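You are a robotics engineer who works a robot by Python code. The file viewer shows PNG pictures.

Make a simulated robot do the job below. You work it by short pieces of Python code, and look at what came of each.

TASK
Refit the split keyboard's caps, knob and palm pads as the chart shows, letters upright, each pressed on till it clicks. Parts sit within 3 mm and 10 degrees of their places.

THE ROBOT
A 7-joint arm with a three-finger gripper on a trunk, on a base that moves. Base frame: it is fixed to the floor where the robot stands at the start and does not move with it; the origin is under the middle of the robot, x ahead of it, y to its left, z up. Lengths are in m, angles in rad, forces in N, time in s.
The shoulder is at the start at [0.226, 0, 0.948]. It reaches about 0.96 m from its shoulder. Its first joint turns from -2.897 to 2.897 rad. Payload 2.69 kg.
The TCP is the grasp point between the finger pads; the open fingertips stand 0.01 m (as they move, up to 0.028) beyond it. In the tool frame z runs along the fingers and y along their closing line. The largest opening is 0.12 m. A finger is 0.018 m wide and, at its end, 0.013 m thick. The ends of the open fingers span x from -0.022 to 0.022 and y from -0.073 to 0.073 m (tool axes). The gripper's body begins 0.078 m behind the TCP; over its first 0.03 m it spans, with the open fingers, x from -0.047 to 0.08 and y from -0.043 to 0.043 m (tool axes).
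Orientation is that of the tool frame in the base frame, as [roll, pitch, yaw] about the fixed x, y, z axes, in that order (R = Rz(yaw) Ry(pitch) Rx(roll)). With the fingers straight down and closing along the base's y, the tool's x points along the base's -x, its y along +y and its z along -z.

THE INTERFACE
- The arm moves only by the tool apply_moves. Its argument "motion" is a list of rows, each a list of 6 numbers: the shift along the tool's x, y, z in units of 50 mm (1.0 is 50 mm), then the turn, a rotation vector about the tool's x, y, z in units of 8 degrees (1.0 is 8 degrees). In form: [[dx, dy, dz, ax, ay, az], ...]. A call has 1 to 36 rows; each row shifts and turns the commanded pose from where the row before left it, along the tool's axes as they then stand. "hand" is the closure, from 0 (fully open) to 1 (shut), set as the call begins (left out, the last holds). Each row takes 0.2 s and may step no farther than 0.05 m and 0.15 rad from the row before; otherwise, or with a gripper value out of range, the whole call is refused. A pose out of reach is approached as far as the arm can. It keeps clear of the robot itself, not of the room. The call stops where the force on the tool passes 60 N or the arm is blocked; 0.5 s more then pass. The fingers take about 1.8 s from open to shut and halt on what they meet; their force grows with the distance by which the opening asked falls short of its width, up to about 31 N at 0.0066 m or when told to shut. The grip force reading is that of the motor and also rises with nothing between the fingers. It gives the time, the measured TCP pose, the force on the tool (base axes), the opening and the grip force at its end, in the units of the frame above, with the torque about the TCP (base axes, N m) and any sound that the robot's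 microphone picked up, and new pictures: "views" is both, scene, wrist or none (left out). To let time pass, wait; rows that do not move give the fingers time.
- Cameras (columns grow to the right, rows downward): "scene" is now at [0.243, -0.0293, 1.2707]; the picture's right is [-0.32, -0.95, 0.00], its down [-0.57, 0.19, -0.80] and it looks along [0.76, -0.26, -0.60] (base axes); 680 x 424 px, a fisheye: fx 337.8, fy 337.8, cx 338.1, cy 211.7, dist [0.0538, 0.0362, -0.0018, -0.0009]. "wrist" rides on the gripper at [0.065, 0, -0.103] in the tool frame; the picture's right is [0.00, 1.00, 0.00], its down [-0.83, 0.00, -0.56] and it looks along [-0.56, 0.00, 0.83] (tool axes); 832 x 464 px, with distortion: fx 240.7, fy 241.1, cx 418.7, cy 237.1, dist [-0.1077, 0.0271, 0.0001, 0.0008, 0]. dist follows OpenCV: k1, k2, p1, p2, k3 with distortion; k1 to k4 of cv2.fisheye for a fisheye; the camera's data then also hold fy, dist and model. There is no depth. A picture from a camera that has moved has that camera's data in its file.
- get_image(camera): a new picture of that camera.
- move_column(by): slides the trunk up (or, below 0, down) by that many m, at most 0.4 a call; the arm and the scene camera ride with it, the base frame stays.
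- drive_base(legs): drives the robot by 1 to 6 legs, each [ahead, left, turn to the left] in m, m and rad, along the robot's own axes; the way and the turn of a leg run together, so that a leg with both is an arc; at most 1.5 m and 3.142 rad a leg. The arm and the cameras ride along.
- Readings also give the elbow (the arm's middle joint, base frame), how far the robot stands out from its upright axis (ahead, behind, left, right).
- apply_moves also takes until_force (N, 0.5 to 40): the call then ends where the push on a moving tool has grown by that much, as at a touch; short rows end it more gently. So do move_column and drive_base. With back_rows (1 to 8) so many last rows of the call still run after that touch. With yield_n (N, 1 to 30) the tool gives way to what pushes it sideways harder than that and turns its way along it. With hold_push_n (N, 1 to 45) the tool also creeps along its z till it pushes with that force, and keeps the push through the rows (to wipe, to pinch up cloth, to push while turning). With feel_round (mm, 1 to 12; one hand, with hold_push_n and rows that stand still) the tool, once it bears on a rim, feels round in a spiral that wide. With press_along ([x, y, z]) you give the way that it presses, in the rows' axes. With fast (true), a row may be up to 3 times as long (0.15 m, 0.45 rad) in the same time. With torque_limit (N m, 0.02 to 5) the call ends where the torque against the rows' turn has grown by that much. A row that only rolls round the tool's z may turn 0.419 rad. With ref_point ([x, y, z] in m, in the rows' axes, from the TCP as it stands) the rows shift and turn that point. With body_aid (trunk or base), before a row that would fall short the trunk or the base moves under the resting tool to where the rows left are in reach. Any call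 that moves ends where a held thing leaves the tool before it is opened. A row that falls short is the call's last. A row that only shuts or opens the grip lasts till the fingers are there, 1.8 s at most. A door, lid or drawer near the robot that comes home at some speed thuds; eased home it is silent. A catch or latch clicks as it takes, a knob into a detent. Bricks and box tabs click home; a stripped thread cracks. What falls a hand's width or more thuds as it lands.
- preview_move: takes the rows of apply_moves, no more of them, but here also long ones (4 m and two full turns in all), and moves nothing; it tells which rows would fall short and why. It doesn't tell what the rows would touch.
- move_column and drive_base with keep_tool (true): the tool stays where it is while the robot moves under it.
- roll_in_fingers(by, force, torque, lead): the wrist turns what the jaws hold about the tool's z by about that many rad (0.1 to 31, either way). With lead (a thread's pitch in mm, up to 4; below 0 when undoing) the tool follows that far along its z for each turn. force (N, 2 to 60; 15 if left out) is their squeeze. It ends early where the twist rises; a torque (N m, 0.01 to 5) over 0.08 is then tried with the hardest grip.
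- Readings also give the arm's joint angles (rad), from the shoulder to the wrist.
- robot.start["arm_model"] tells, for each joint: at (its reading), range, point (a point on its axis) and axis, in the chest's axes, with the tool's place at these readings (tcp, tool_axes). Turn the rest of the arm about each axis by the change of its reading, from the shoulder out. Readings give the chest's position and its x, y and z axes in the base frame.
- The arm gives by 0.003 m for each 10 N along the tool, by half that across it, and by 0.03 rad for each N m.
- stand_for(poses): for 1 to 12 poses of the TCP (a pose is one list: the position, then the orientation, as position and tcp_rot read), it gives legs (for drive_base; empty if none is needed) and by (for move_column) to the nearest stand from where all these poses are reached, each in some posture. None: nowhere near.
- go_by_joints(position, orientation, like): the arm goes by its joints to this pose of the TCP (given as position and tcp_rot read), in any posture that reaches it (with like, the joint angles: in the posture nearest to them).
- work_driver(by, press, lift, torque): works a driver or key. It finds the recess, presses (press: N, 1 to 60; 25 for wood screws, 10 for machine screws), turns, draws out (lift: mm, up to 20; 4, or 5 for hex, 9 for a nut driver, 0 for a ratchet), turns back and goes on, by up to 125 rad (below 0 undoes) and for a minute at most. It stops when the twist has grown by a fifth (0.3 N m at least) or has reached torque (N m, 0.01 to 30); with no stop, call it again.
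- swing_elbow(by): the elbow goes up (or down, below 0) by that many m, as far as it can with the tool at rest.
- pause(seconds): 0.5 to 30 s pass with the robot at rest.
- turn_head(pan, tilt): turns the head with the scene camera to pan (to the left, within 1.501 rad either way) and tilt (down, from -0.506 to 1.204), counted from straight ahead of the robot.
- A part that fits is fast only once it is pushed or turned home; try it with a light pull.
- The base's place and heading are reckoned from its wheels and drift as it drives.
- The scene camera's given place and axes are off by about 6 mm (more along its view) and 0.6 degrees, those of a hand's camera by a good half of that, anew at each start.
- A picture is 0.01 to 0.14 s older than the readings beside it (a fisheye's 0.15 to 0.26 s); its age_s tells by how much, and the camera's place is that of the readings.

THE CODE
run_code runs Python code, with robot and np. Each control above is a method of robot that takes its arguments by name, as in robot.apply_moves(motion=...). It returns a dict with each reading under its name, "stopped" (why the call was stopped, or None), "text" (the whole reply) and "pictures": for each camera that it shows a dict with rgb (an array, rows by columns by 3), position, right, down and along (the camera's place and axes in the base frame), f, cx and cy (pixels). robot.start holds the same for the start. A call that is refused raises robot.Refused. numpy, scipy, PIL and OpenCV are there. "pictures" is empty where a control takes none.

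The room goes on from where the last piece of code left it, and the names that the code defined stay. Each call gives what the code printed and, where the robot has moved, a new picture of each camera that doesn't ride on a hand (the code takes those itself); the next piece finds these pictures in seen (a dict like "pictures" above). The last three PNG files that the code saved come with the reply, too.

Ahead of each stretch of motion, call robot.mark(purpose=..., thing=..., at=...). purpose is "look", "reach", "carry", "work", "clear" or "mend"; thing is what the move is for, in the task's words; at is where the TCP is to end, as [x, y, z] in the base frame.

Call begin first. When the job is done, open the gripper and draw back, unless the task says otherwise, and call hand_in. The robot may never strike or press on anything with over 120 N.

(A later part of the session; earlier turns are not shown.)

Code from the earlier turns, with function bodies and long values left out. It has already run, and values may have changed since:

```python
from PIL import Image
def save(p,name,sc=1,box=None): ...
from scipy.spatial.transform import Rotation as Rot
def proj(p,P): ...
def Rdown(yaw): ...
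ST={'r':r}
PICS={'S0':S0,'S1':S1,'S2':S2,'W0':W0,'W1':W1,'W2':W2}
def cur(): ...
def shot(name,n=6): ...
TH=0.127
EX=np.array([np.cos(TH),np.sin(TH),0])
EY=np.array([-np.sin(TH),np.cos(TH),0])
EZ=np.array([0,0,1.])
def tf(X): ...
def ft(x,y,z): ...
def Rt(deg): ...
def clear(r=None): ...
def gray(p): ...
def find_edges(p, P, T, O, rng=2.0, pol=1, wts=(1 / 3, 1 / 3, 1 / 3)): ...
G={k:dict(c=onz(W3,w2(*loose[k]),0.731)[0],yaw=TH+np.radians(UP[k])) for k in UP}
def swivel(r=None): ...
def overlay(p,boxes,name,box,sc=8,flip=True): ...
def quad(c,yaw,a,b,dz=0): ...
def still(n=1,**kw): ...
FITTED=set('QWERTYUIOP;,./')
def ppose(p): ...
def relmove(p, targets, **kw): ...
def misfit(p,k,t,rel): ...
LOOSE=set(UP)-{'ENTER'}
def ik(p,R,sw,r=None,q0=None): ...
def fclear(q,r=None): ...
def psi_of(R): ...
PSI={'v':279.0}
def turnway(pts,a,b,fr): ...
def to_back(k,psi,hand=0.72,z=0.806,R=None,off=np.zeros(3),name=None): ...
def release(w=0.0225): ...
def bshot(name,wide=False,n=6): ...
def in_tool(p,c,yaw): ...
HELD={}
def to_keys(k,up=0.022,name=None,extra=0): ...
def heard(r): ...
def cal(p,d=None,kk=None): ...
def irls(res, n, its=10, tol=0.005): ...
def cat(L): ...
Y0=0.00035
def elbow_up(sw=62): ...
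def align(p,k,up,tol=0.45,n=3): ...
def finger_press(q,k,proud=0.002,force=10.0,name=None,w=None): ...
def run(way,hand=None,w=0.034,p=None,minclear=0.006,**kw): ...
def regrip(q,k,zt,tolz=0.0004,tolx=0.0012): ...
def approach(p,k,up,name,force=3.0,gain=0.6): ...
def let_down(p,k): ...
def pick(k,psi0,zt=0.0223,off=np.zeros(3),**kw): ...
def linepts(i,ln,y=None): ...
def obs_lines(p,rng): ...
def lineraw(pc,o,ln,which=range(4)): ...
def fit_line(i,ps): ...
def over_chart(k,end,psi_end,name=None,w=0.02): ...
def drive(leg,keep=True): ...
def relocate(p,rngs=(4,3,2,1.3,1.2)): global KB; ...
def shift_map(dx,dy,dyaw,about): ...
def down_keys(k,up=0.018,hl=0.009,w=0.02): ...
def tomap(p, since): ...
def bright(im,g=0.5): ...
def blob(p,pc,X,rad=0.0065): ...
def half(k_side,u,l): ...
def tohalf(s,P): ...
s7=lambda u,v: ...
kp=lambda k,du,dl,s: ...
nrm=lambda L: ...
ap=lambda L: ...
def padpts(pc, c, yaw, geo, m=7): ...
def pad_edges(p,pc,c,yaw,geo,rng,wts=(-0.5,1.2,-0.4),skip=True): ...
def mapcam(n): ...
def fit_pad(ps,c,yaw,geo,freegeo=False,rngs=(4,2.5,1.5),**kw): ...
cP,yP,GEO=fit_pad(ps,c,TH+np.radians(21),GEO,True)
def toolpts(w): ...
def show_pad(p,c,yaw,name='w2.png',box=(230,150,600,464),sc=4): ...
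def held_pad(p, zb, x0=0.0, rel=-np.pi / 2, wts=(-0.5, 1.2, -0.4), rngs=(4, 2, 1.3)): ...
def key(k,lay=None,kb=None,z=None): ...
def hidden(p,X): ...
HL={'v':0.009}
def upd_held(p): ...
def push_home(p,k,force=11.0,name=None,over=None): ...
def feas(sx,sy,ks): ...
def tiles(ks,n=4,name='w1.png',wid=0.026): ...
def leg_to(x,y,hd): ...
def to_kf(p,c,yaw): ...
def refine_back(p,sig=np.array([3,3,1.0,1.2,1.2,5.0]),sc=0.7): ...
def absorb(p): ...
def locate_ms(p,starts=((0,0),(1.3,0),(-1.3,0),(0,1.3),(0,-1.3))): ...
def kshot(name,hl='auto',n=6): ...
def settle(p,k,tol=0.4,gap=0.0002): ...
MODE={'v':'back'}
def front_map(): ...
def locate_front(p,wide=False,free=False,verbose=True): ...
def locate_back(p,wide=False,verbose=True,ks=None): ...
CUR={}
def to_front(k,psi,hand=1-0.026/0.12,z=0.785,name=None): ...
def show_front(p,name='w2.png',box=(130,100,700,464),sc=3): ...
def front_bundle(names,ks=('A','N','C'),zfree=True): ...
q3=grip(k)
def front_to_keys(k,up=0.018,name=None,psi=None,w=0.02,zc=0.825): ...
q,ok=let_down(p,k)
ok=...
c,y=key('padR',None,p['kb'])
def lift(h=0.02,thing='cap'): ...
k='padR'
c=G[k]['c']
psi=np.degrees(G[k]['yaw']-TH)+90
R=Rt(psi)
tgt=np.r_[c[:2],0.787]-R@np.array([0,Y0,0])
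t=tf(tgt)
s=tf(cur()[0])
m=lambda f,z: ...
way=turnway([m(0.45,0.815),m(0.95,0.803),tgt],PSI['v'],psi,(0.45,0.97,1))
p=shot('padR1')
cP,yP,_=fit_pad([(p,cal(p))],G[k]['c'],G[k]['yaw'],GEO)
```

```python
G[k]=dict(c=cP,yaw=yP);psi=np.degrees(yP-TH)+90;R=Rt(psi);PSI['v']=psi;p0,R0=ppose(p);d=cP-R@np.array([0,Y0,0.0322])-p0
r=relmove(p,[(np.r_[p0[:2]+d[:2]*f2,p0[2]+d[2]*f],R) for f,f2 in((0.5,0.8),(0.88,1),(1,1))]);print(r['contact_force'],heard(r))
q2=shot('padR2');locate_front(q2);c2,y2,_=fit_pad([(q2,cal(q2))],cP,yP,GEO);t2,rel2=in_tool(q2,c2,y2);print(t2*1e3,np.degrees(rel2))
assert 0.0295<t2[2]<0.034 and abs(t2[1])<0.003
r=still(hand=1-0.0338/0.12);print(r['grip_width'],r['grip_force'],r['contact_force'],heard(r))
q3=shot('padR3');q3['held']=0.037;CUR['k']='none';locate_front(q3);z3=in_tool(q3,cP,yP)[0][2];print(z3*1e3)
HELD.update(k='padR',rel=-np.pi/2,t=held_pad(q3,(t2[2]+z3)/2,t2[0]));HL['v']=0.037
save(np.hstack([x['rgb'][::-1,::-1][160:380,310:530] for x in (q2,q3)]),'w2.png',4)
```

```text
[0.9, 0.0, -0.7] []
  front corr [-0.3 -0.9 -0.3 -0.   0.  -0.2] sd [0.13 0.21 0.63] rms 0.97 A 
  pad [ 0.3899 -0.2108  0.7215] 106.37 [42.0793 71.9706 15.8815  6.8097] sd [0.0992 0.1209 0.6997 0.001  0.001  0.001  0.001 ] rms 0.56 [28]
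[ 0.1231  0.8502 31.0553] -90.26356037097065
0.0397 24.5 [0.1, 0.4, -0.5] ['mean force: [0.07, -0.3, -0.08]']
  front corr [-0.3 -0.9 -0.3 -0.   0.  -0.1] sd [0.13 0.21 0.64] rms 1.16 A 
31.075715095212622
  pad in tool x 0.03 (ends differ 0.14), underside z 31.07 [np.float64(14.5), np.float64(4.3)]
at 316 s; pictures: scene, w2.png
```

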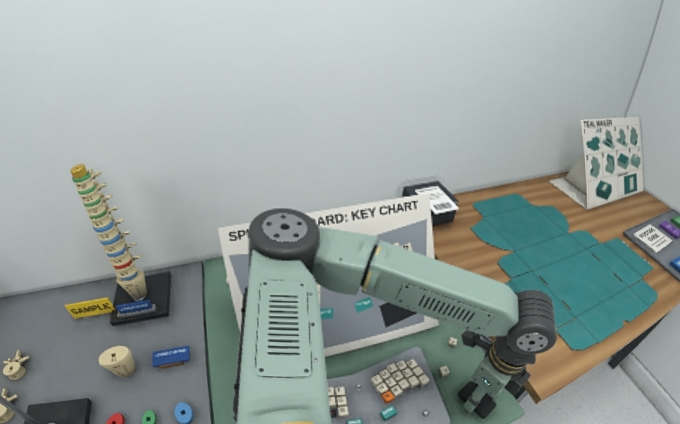

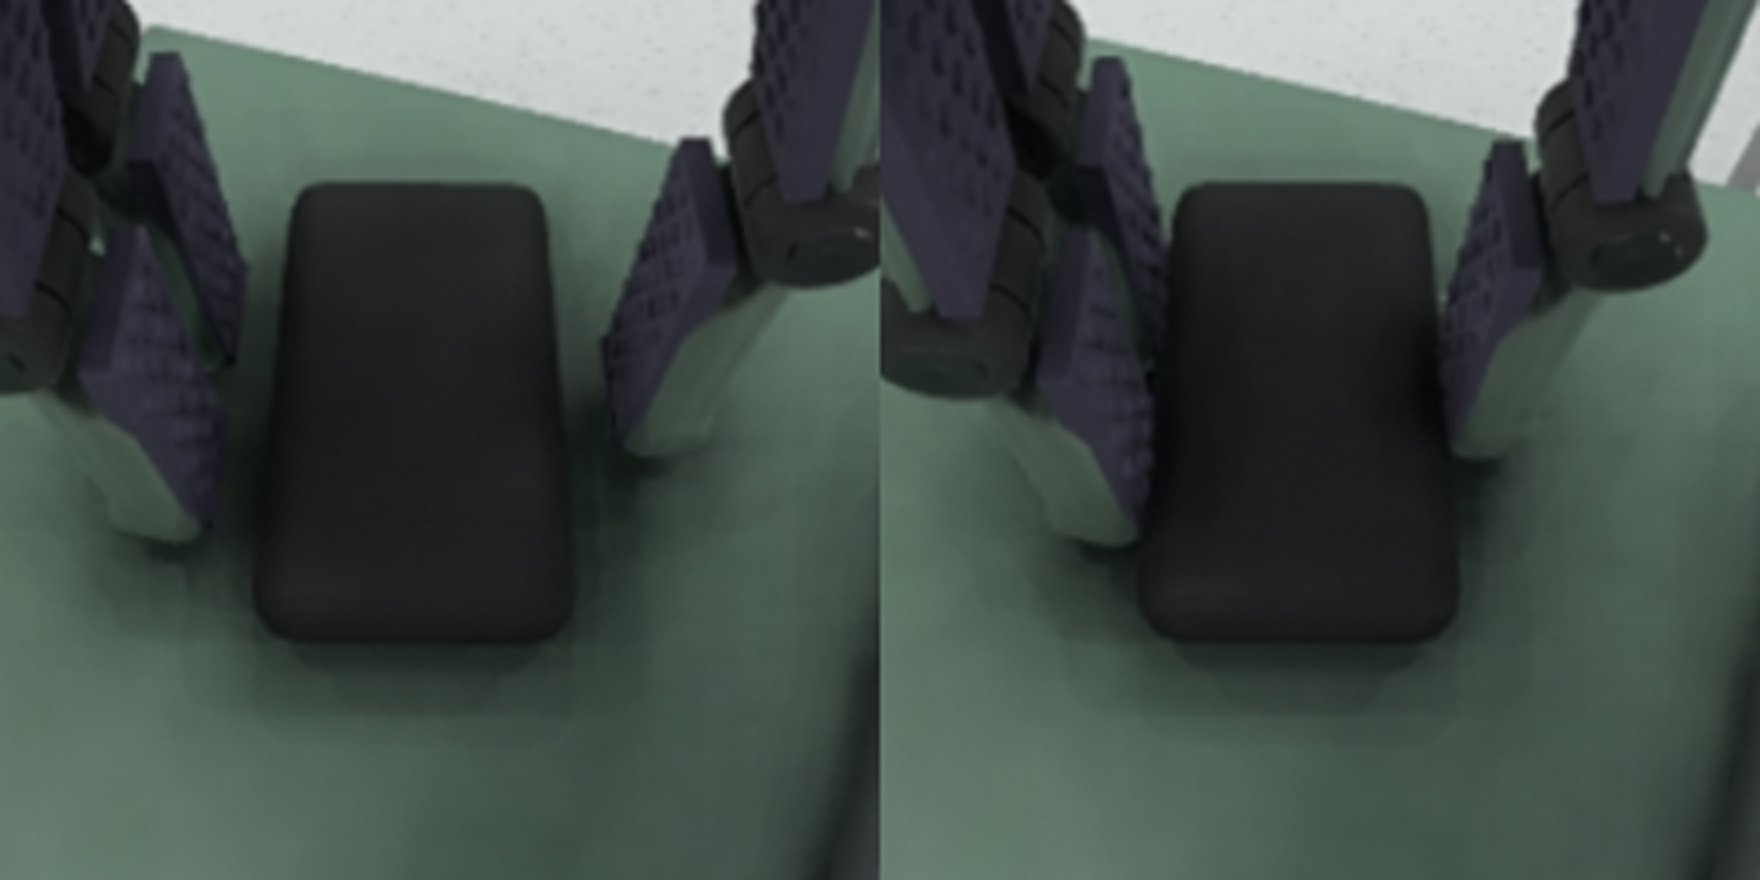

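```python
p=front_to_keys(k,up=0.02,name='right palm pad',w=0.04,zc=0.815)
p=approach(p,k,0.0092,k+'5');p=align(p,k,0.009,0.7)
save(p['rgb'][::-1,::-1],'w1.png',2,(130,100,700,464))
```

```text
rows 14 {'chart': 0.152, 'wall': 0.48, 'gusset': 0.216, 'printer': 0.362} 
  t 319.3 err [-0.9145 -0.0144 -1.2037] F [-0.6, -0.2, -0.8] w 0.0397 24.1 q [-0.265, 1.627, 1.637, 2.471, 1.59, 1.484, -0.798]
  kb shift [-0.62  0.09 -0.15] dz 1.65 scores [196, 196, 196, 196, 104]
  pad in tool x 0.04 (ends differ 0.32), underside z 31.07 [np.float64(40.1), np.float64(17.7)]
  cap off: tool x 0.71 y -0.37, above seat 18.14 mm, yaw 0.06 deg, tilt [ 0.0399 -0.1752]
  cap off: tool x 0.71 y -0.37, above seat 18.14 mm, yaw 0.06 deg, tilt [ 0.0399 -0.1752]
  F [0.5, -0.6, 0.2] []
  kb shift [-0.19 -0.05 -0.37] dz -0.43 scores [187, 187, 187, 187, 187]
  pad in tool x 0.05 (ends differ 0.28), underside z 31.07 [np.float64(34.0), np.float64(16.3)]
  cap off: tool x 0.06 y -0.79, above seat 9.07 mm, yaw 0.17 deg, tilt [-0.0385 -0.0606]
  cmd [-0.0246  0.6545  0.0696] F [0.0, 0.6, -0.8] [-0.267, 1.613, 1.658, 2.471, 1.614, 1.484, -0.799]
  kb shift [-0.26 -0.05 -0.39] dz -0.44 scores [188, 73, 188, 188, 188]
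  pad in tool x 0.05 (ends differ 0.28), underside z 31.07 [np.float64(34.0), np.float64(16.2)]
  cap off: tool x 0.04 y -0.69, above seat 9.17 mm, yaw 0.17 deg, tilt [-0.0232 -0.0698]
at 320 s; pictures: scene, w1.png
```

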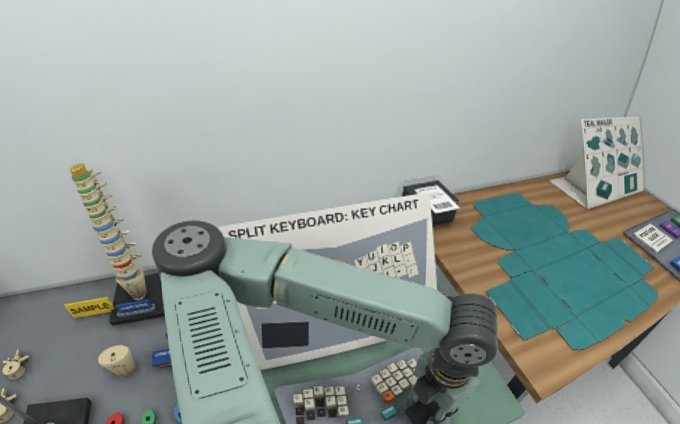

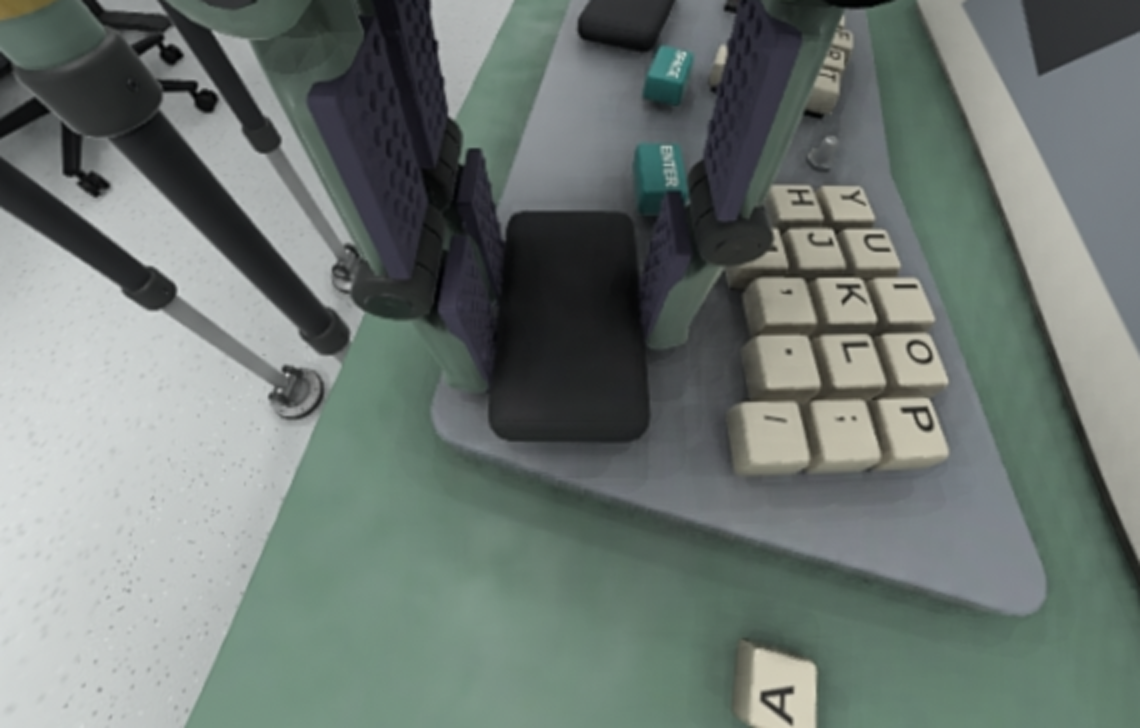

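```python
p['e'][1]*=0.35
p,ok=push_home(p,k,16,name='right palm pad');print(ok)
save(p['rgb'][::-1,::-1],'w1.png',2,(130,100,700,464))
```

```text
>>> heard: snap
  F [0.3, 0.2, 0.8] [0.14, -0.04, -0.03] ['heard: snap', "stopped in row 11: the force on the tool changed by as much as was asked; the commanded pose now lies on the row's line, as far along as the tool got"]
  kb shift [-0.76 -1.58 -1.01] dz 2.11 scores [186, 186, 186, 186, 186]
  pad in tool x 0.02 (ends differ 0.12), underside z 31.07 [np.float64(31.0), np.float64(19.2)]
  cap off: tool x 0.03 y -0.08, above seat 0.12 mm, yaw 0.19 deg, tilt [-0.0522  0.1061]
True
at 323 s; pictures: scene, w1.png
```

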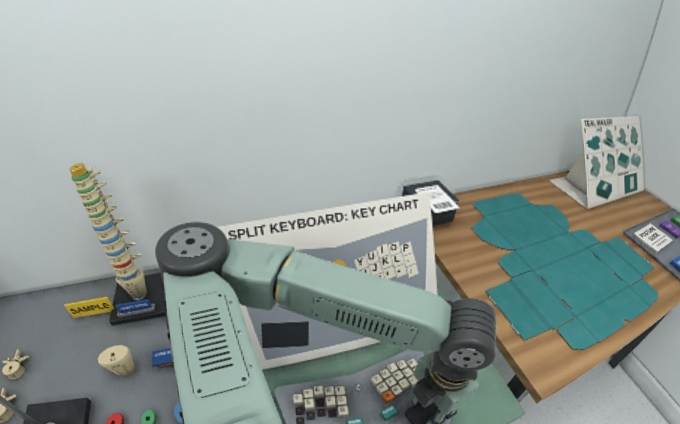

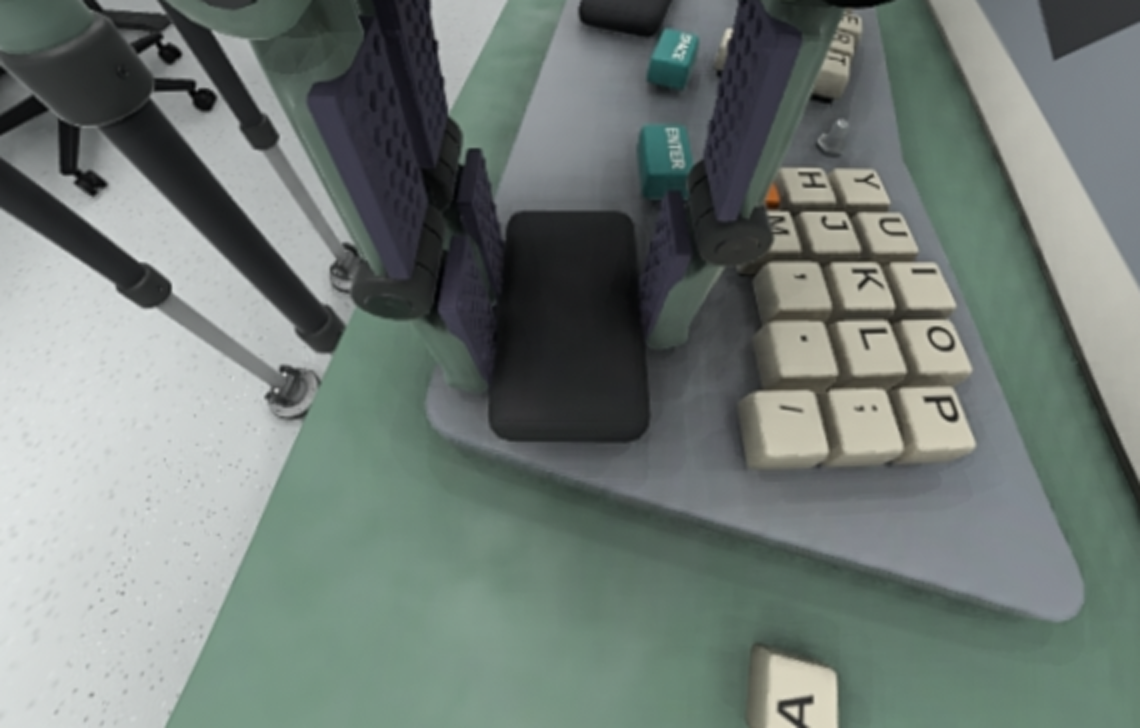

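```python
FITTED.add('padR');HL['v']=0.009
robot.mark(purpose='clear',thing='right palm pad',at=[float(v) for v in cur()[0]+EZ*0.035])
r=release(0.05);print(r['grip_width'],heard(r));lift(0.035,'right palm pad')
q=kshot('padR8',None);save(q['rgb'][::-1,::-1],'w1.png',2,(130,100,700,464))
def knobpts(pc,c,geo,n=36):
    # c: centre of the underside; geo=(radius,height,edge radius) -> outline points
    r,h,rho=geo;th=np.linspace(0,2*np.pi,n,endpoint=False)+0.05;O=np.c_[np.cos(th),np.sin(th),0*th];T=np.c_[-np.sin(th),np.cos(th),0*th]
    v=pc['position']-(c+O*r);facing=(v*O).sum(1)>0;rr=np.where(facing,0.0003,rho)
    C=c+O*(r-rr)[:,None]+EZ*np.where(facing,rr,h-rr)[:,None];v=pc['position']-C;nn=np.cross(T,v);nn/=np.linalg.norm(nn,axis=1)[:,None];nn*=np.sign((nn*O).sum(1))[:,None]
    return C+nn*rr[:,None],T,O,facing
YEL=(1,0,-1)
def knob_edges(p,c,geo,rng,held=False):
    pc=cal(p);P,T,O,fa=knobpts(pc,c,geo);q=dict(p);q['held']=None;q['g']=gray(p)
    ok=~(hidden(q,P+O*.001)|hidden(q,P-O*.001));v=P-pc['position'];ok&=(v@pc['along'])/np.linalg.norm(v,axis=1)>0.55
    m,n,st=find_edges(q,P,T,O,rng,1,YEL);return m,n,np.clip((st-2)/10,0,1)*ok
def fit_knob(ps,c,geo,freegeo=False,rngs=(4,2.5,1.5)):
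    c=c.copy();geo=geo.copy()
    for rng in rngs:
        ob=[knob_edges(p_,c,geo,rng) for p_ in ps]
        def res(y): return (np.r_[y[:2]/20,y[2:]/(3 if freegeo else 1e-3)],)+cat([(((proj(cal(p_),knobpts(cal(p_),c+np.r_[y[:2],0]*1e-3,geo+np.r_[y[2:],0]*1e-3)[0])-o[0])*o[1]).sum(1)/0.35,o[2]) for p_,o in zip(ps,ob)])
        y,sd,rms=irls(res,4);c+=np.r_[y[:2],0]*1e-3;geo+=np.r_[y[2:],0]*1e-3
    print('  knob',tf(c),geo*1e3,'sd',sd.round(2),'rms %.2f'%rms,[int((o[2]>0).sum()) for o in ob]);return c,geo
print(G['knob'],tf(G['knob']['c']))
c0=G['knob']['c'].copy();c0[2]=0.7215
cK,GK=fit_knob([PICS[n] for n in('H1','H2','M1','M2')],c0,np.array([0.0125,0.017,0.001]),True,rngs=(6,4,2.5,1.5))
for n in('H1','H2','M1','M2'): fit_knob([PICS[n]],cK,GK)
pp=PICS['H2'];uv=proj(cal(pp),cK[None])[0];u,v=int(831-uv[0]),int(463-uv[1]);overlay(pp,[(knobpts(cal(pp),cK,GK)[0],(255,0,0))],'w2.png',(u-45,v-50,u+55,v+40),9)
```

```text
0.05 ['mean force: [0.34, 0.02, 0.15]']
  lift []
  kb shift [-0.7  -0.58 -0.13] dz -0.11 scores [196, 90, 196, 196, 196]
{'c': array([ 1.2355, -0.1939,  0.738 ]), 'yaw': np.float64(-0.01309952218743771)} [0.9127 0.0163 0.738 ]
  knob [0.9127 0.0192 0.7215] [11.6534 17.6165  1.    ] sd [0.07 0.06 0.06 0.18] rms 0.80 [36, 36, 36, 0]
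  knob [0.9127 0.0192 0.7215] [11.6534 17.6165  1.    ] sd [0.07 0.07 0.   0.  ] rms 0.37 [36]
  knob [0.9127 0.0193 0.7215] [11.6534 17.6165  1.    ] sd [0.06 0.05 0.   0.  ] rms 0.40 [36]
  knob [0.9129 0.0185 0.7215] [11.6533 17.6165  1.    ] sd [0.1  0.13 0.   0.  ] rms 0.48 [36]
code54:11: RuntimeWarning: invalid value encountered in scalar divide
  return y,np.sqrt(np.diag(np.linalg.inv(Jm.T@Jm))),np.sqrt(np.sum((e*w)**2)/np.sum(w**2))
  knob [0.9127 0.0192 0.7215] [11.6534 17.6165  1.    ] sd [20. 20.  0.  0.] rms nan [0]
at 326 s; pictures: scene, w1.png, w2.png
```

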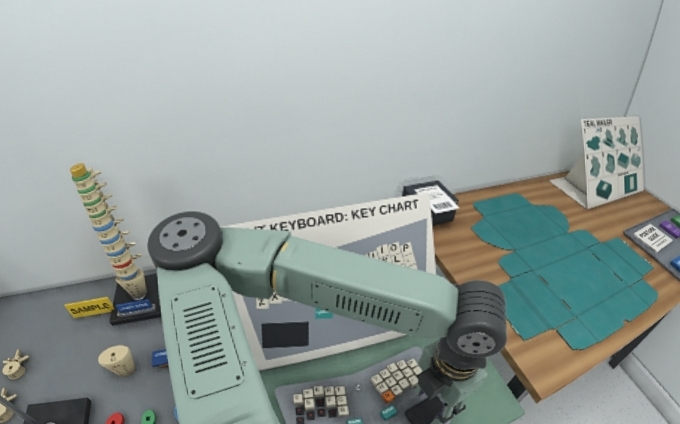

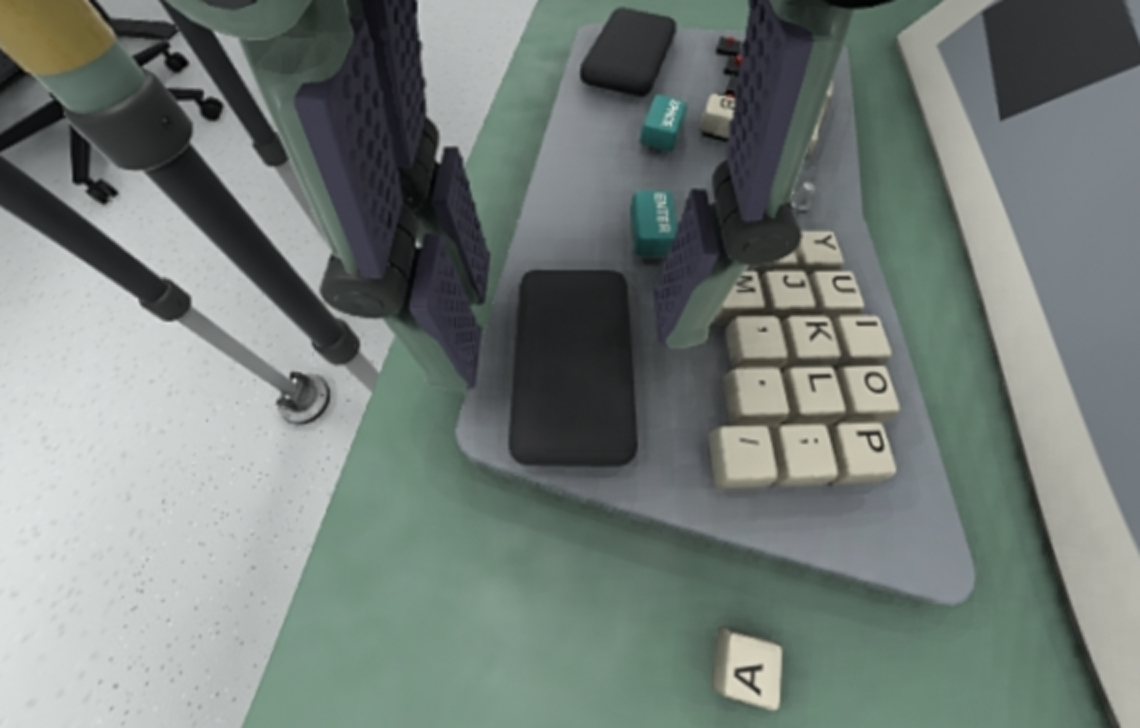

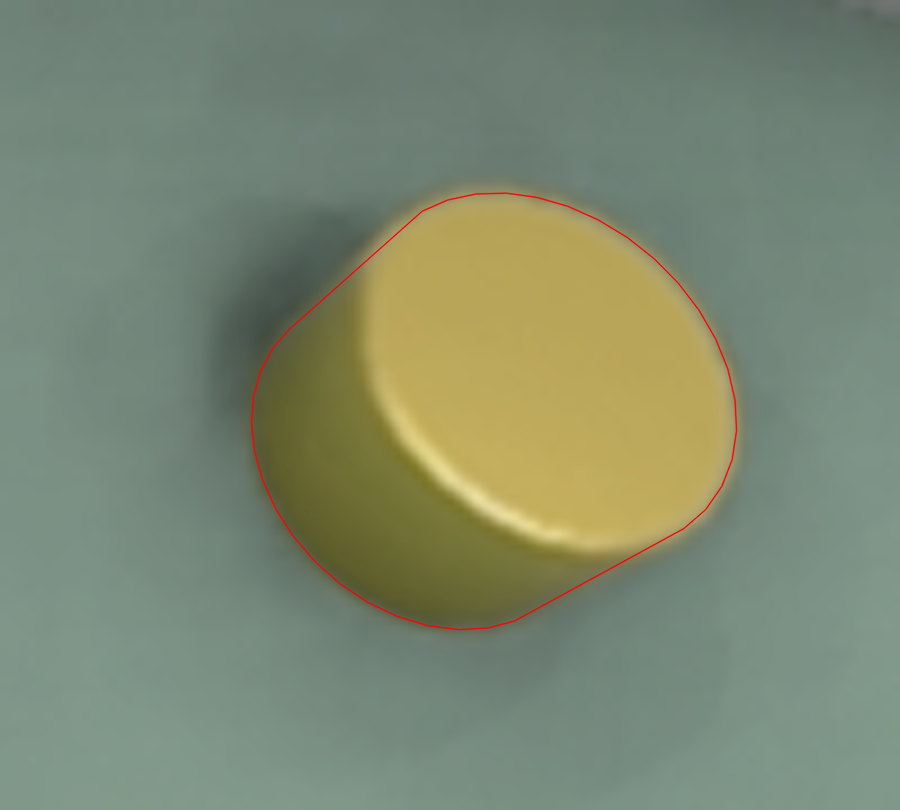

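```python
k='knob';MODE['v']='back';G[k]=dict(c=cK+EZ*GK[1],yaw=TH)
Rk=Rot.from_rotvec(EY*np.radians(-2.0)).as_matrix()@Rt(90);print(tf(Rk[:,2])-tf(np.zeros(3)))
to_back(k,90,hand=1-0.034/0.12,R=Rk,off=-0.002*EX,name='knob');elbow_up();p=bshot('knob1')
c1,_=fit_knob([p],cK,GK);print(in_tool(p,c1+EZ*GK[1],TH))
overlay(p,[(knobpts(cal(p),c1,GK)[0],(255,0,0))]+[(quad(G[kk]['c'],G[kk]['yaw'],.0161,.0161),(255,0,0)) for kk in LOOSE],'w2.png',(250,100,590,400),4)
```

```text
[ 0.0349  0.     -0.9994]
  rows 22 {'chart': 0.026, 'wall': 0.01, 'gusset': 0.12, 'printer': 0.258} 
  t 330.4 err [-0.9924 -0.8598  1.1878] F [0.3, 0.1, 0.2] w 0.0339 0.1 q [-0.243, 1.593, 1.597, 0.867, 1.557, 1.538, 0.941]
  tf tcp [0.91   0.0185 0.8072] elbow [0.5899 0.203  1.0434] wrist [0.9017 0.0194 1.0425] forearm axis to chart edge 0.061
  elbow up 0.103 swivel 58.2  []
  back corr [-0.5 -0.1 -0.1  0.1  0.1 -0.1] sd [0.24 1.19 0.19] rms 0.71  [15, 9, 0, 0]
  knob [0.9124 0.0186 0.7215] [11.6534 17.6165  1.    ] sd [0.09 0.08 0.   0.  ] rms 0.73 [32]
(array([-0.0012,  0.0003,  0.0688]), np.float64(-1.5706461411193002))
at 332 s; pictures: scene, w2.png
```

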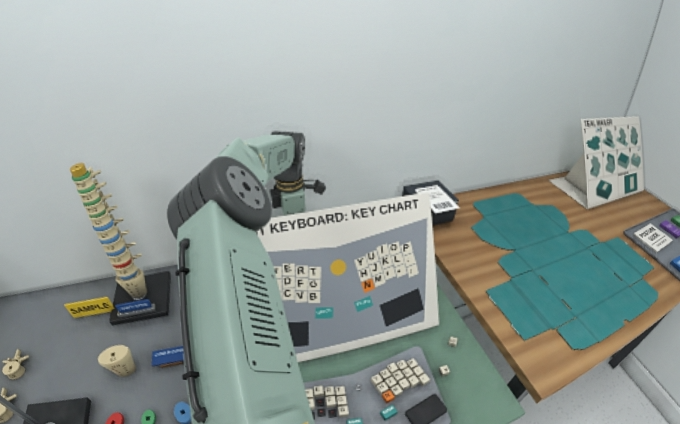

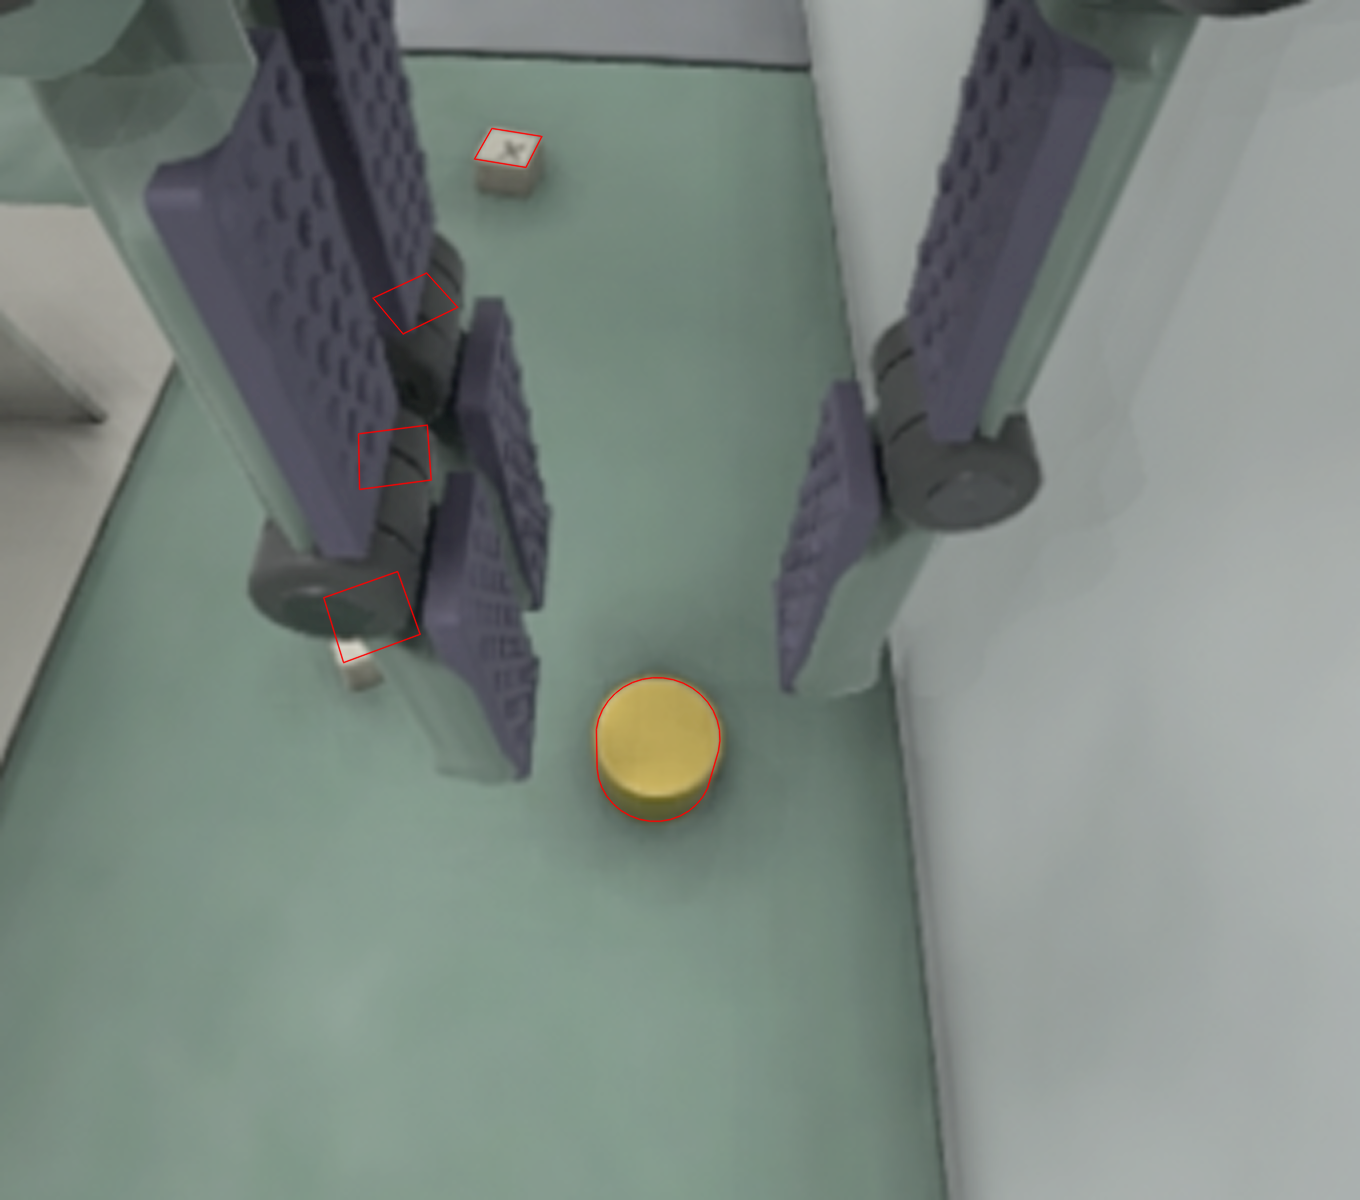

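```python
p0,R0=ppose(p);tgt=c1+EZ*GK[1]-Rk@np.array([0,Y0,0.0155]);d=tgt-p0
q_,e=ik(tgt,Rk,swivel()-0.2*abs(d[2])*1e3,q0=ST['r']['joint angles']);print(fclear(q_));assert fclear(q_)>0.046
r=relmove(p,[(np.r_[p0[:2]+d[:2]*f2,p0[2]+d[2]*f],Rk) for f,f2 in((0.5,0.6),(0.85,0.95),(0.97,1),(1,1))]);clear();print(r['contact_force'],heard(r))
q2=bshot('knob2');c2,g2=fit_knob([q2],c1,GK,True);t2=in_tool(q2,c2,TH)[0];print(t2*1e3)
assert abs(t2[0])<0.003 and abs(t2[1])<0.003 and 0.030<t2[2]<0.036
r=still(hand=1-0.0168/0.12);print(r['grip_width'],r['grip_force'],r['contact_force'],heard(r))
q3=shot('knob3');q3['held']=0.012;locate_back(q3);c3,_=fit_knob([q3],c2,g2);t3=in_tool(q3,c3,TH)[0];print(t3*1e3)
save(np.hstack([x['rgb'][::-1,::-1][190:320,355:475] for x in (q2,q3)]),'w2.png',7)
```

```text
0.0695302153372216
  tf tcp [0.9137 0.0195 0.7558] elbow [0.5882 0.1602 1.0974] wrist [0.9047 0.0201 0.9922] forearm axis to chart edge 0.071
[0.3, 0.4, -0.1] []
  back corr [ 0.4  0.   0.1  0.2 -0.   0.1] sd [0.21 1.19 0.16] rms 0.83  [12, 6, 0, 0]
  knob [0.9122 0.0188 0.7215] [11.8823 17.531   1.    ] sd [0.06 0.2  0.13 0.55] rms 0.63 [36]
[ 0.0519  2.2105 33.7958]
0.0233 23.6 [0.4, 0.0, -0.2] ['mean force: [-0.05, 0.12, -0.1]']
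  back corr [ 0.4  0.1  0.1 -0.2 -0.  -0.3] sd [0.21 1.19 0.16] rms 0.98  [14, 7, 0, 0]
  knob [0.9132 0.0187 0.7215] [11.8823 17.531   1.    ] sd [0.11 0.07 0.   0.  ] rms 0.42 [24]
[ 0.1159  1.3514 33.9805]
at 334 s; pictures: scene, w2.png
```

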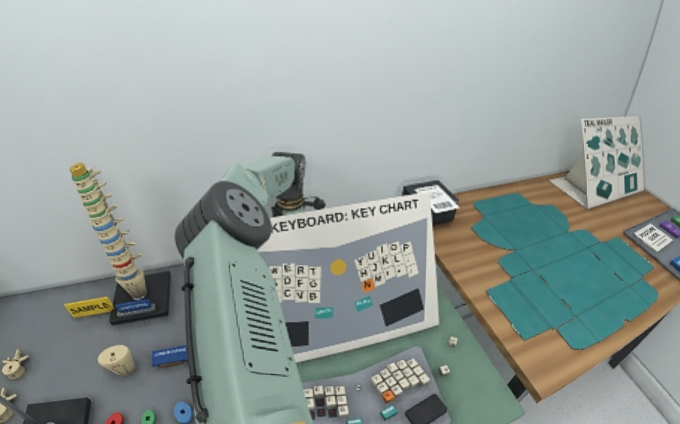

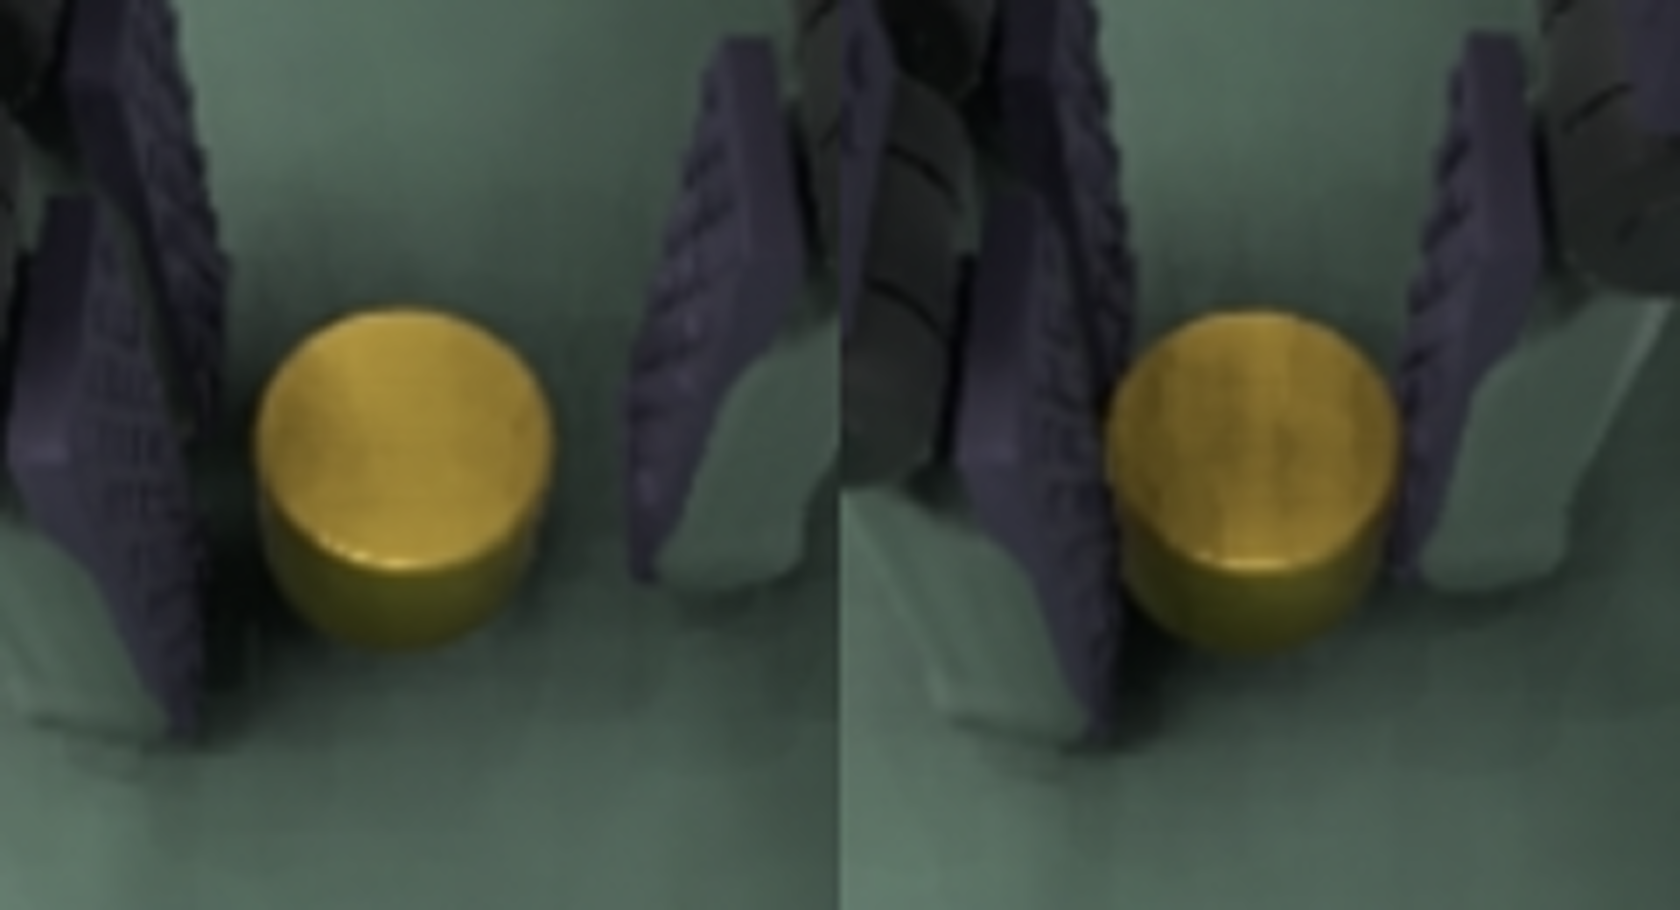

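```python
GK=np.array([0.0118,0.0178,0.001])
def held_knob(p):
    q=dict(p);q['E']=np.zeros(6);pt,Rl=ppose(q);c,_=fit_knob([q],pt+Rl@HELD['t'],GK,rngs=(3,1.6));t=Rl.T@(c-pt);t[2]=HELD['t'][2];print('  knob in tool',t*1e3);return t
_uh=upd_held if '_uh' not in globals() else _uh
def upd_held(p):
    if HELD['k']=='knob': HELD['t']=held_knob(p);return HELD['t']
    return _uh(p)
HELD.update(k='knob',rel=-np.pi/2,t=np.array([t3[0],0.0009,0.0339]));HL['v']=0.0125
p=to_keys(k,up=0.03,name='knob')
c,y=key(k,None,p['kb']);overlay(p,[(knobpts(cal(p),ppose(p)[0]+ppose(p)[1]@HELD['t'],GK)[0],(255,0,0)),(quad(c+EZ*(0.0144+p['dz']),y,.005,.005),(0,255,0))],'w1.png',(300,150,540,360),5)
```

```text
rows 22 {'chart': 0.03, 'wall': 0.008, 'gusset': 0.108, 'printer': 0.257} 
  t 339.2 err [ 1.7635 -0.4846  1.3618] F [0.3, 0.2, -0.8] w 0.0233 23.4 q [-0.702, 1.796, 1.641, 2.466, 1.485, 1.351, -0.164]
  kb shift [-0.85 -0.39  0.3 ] dz 0.95 scores [255, 144, 255, 255, 255]
  knob [ 0.4955 -0.0041  0.7708] [11.8 17.8  1. ] sd [0.08 0.06 0.   0.  ] rms 0.51 [26]
  knob in tool [ 0.4012  1.0772 33.9   ]
  cap off: tool x 1.55 y -1.40, above seat 29.61 mm, yaw -0.06 deg, tilt [ 0.185  -0.1627]
at 339 s; pictures: scene, w1.png
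```

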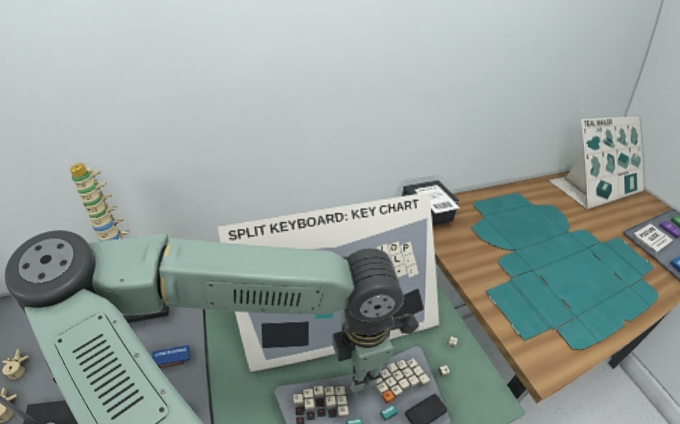

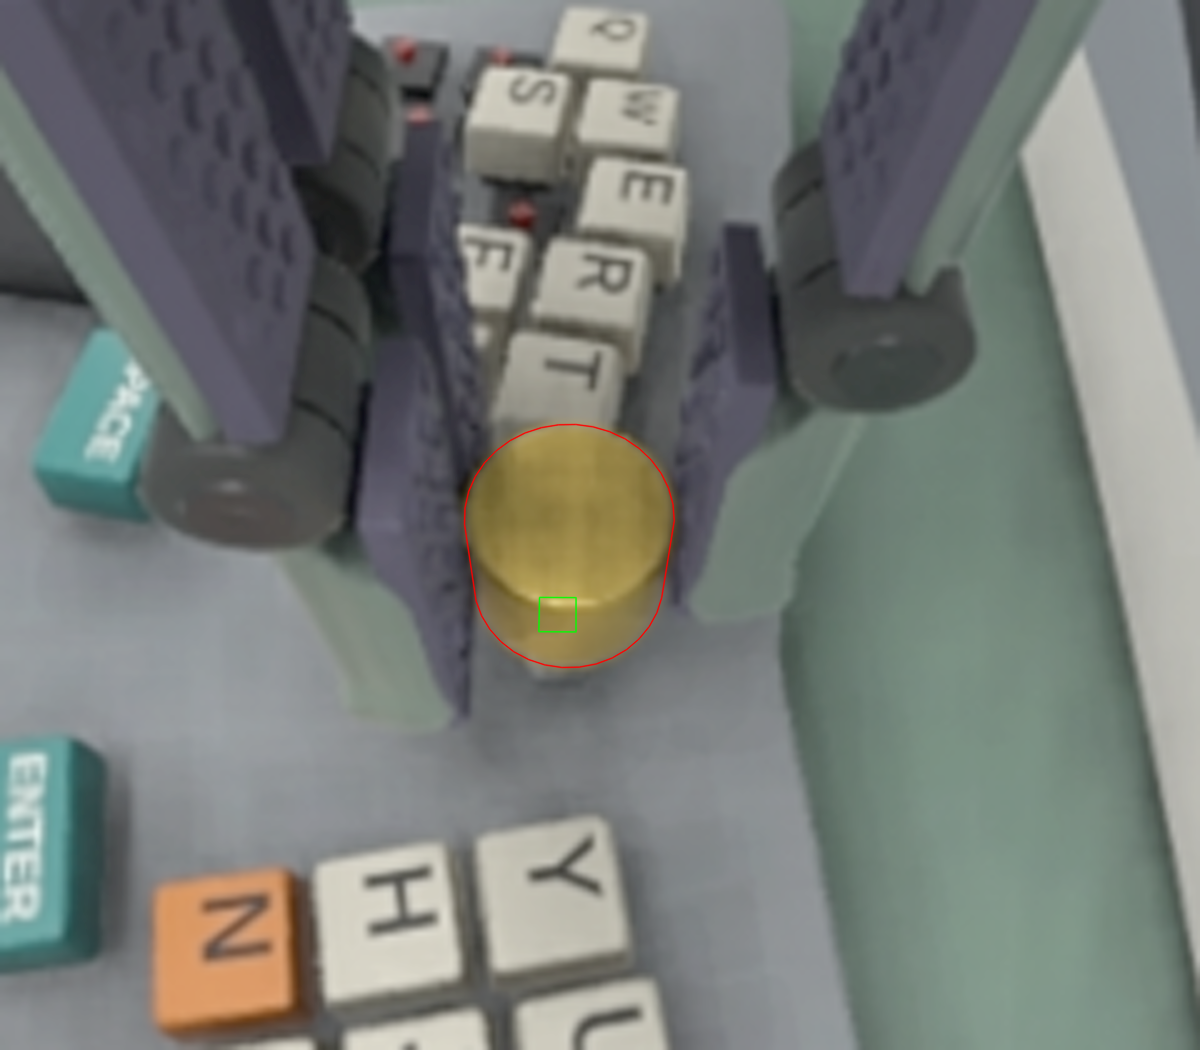

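```python
ims=[];th=np.linspace(0,2*np.pi,24)
for n in ('padL7','F9','N9','L4','padR7'):
    pp=PICS[n];c,y=key('knob',None,pp['kb']);c=c+EZ*pp['dz'];ring=lambda z,r:c+np.c_[r*np.cos(th),r*np.sin(th),0*th+z]
    uv=proj(cal(pp),(c+EZ*0.007)[None])[0];u,v=int(831-uv[0]),int(463-uv[1]);overlay(pp,[(ring(0.0144,0.003),(255,0,0)),(ring(0.002,0.003),(0,255,0))],'tmp.png',(u-22,v-22,u+22,v+22),8);ims.append(np.array(Image.open('tmp.png')))
save(np.hstack(ims),'w1.png')
```

```text
at 339 s; pictures: tmp.png, w1.png
```

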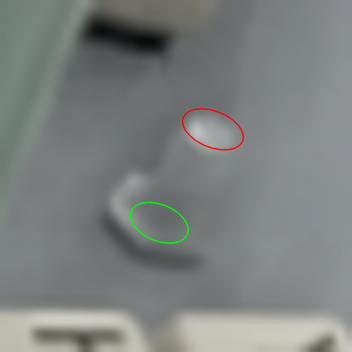

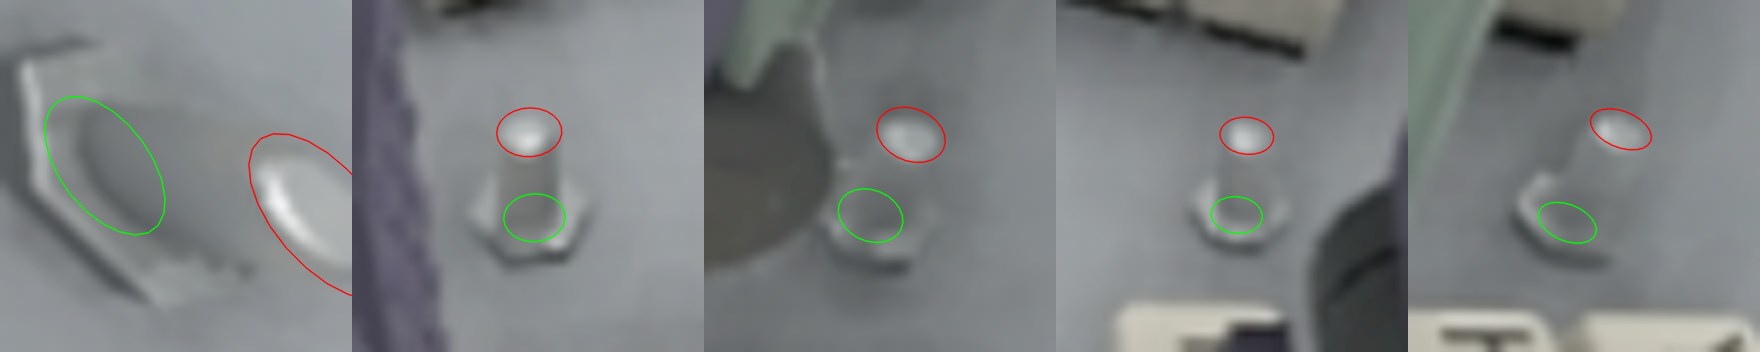

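```python
p=approach(p,k,0.0162,k+'5');p=align(p,k,0.016,0.55)
save(p['rgb'][::-1,::-1],'w1.png',4,(300,150,540,360))
```

```text
cap off: tool x 1.55 y -1.40, above seat 29.61 mm, yaw -0.06 deg, tilt [ 0.185  -0.1627]
  F [-0.3, -1.1, 0.6] []
  kb shift [-1.01  0.78 -0.16] dz 0.40 scores [220, 72, 220, 220, 109]
  knob [ 0.4939 -0.0022  0.7573] [11.8 17.8  1. ] sd [0.08 0.06 0.   0.  ] rms 0.60 [27]
  knob in tool [ 0.3561  1.1266 33.9   ]
  cap off: tool x 0.81 y 0.27, above seat 16.69 mm, yaw -0.11 deg, tilt [ 0.1289 -0.1372]
  cmd [-0.5844 -0.2633  0.6867] F [0.2, 0.1, 0.4] [-0.696, 1.782, 1.684, 2.47, 1.529, 1.335, -0.175]
  kb shift [-0.94 -0.18  0.41] dz 0.39 scores [217, 123, 217, 217, 217]
  knob [ 0.4941 -0.0021  0.7564] [11.8 17.8  1. ] sd [0.09 0.06 0.   0.  ] rms 0.59 [26]
  knob in tool [ 0.3702  1.1408 33.9   ]
  cap off: tool x -0.22 y -0.02, above seat 15.72 mm, yaw -0.06 deg, tilt [ 0.1083 -0.1191]
at 341 s; pictures: scene, w1.png
```

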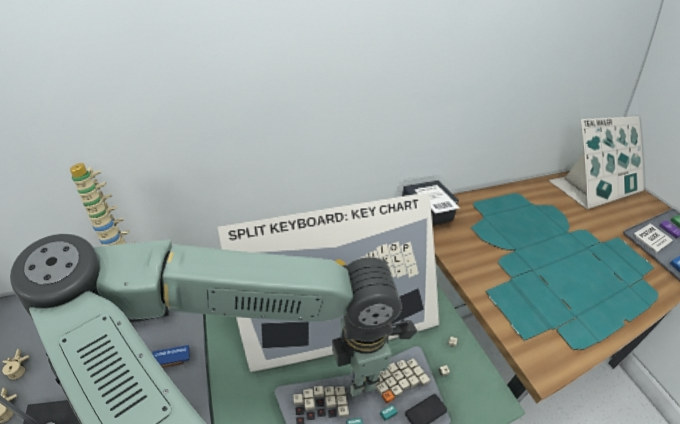

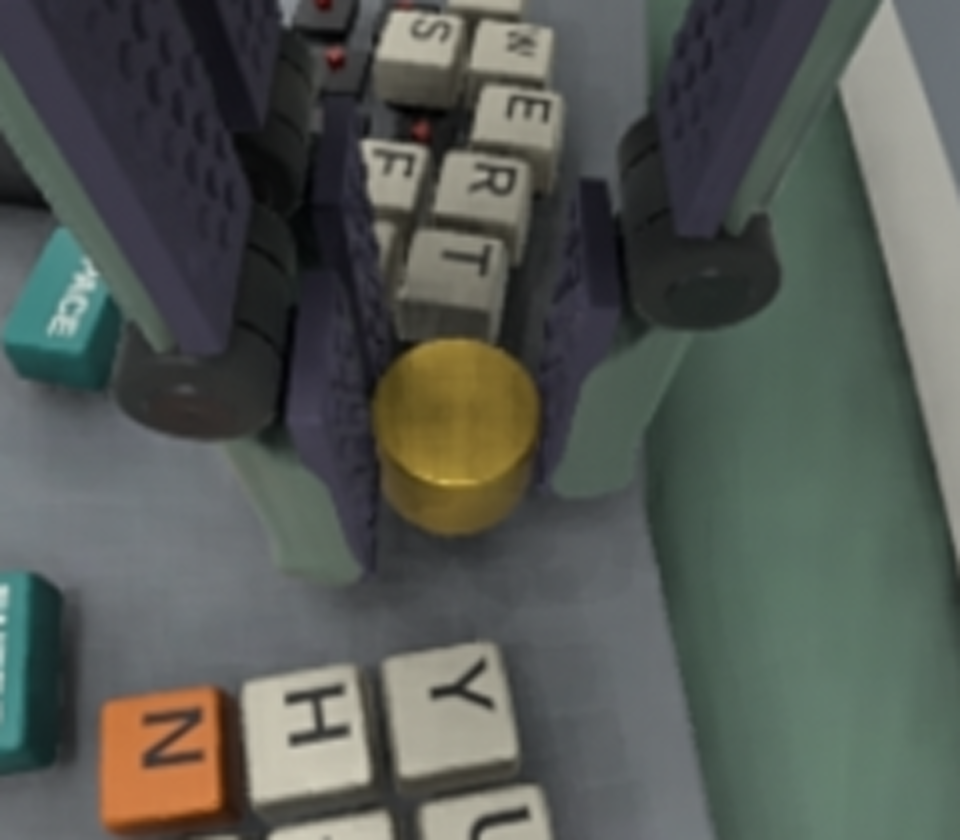

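```python
p,ok=push_home(p,k,15,name='knob',over=3.0);print(ok)
save(p['rgb'][::-1,::-1],'w1.png',4,(300,150,540,360))
```

```text
>>> heard: snap
  F [0.3, 1.5, -0.3] [0.0, -0.12, 0.04] ['heard: snap', "stopped in row 13: the force on the tool changed by as much as was asked; the commanded pose now lies on the row's line, as far along as the tool got"]
  kb shift [-0.85 -0.05  0.29] dz 0.03 scores [178, 110, 179, 178, 178]
  knob [ 0.4945 -0.0019  0.7427] [11.8001 17.8     1.    ] sd [0.1  0.07 0.   0.  ] rms 0.70 [26]
  knob in tool [ 0.1728  0.9677 33.9   ]
  cap off: tool x -0.33 y -0.31, above seat 2.49 mm, yaw -0.10 deg, tilt [ 0.302  -0.1879]
True
at 344 s; pictures: scene, w1.png
```

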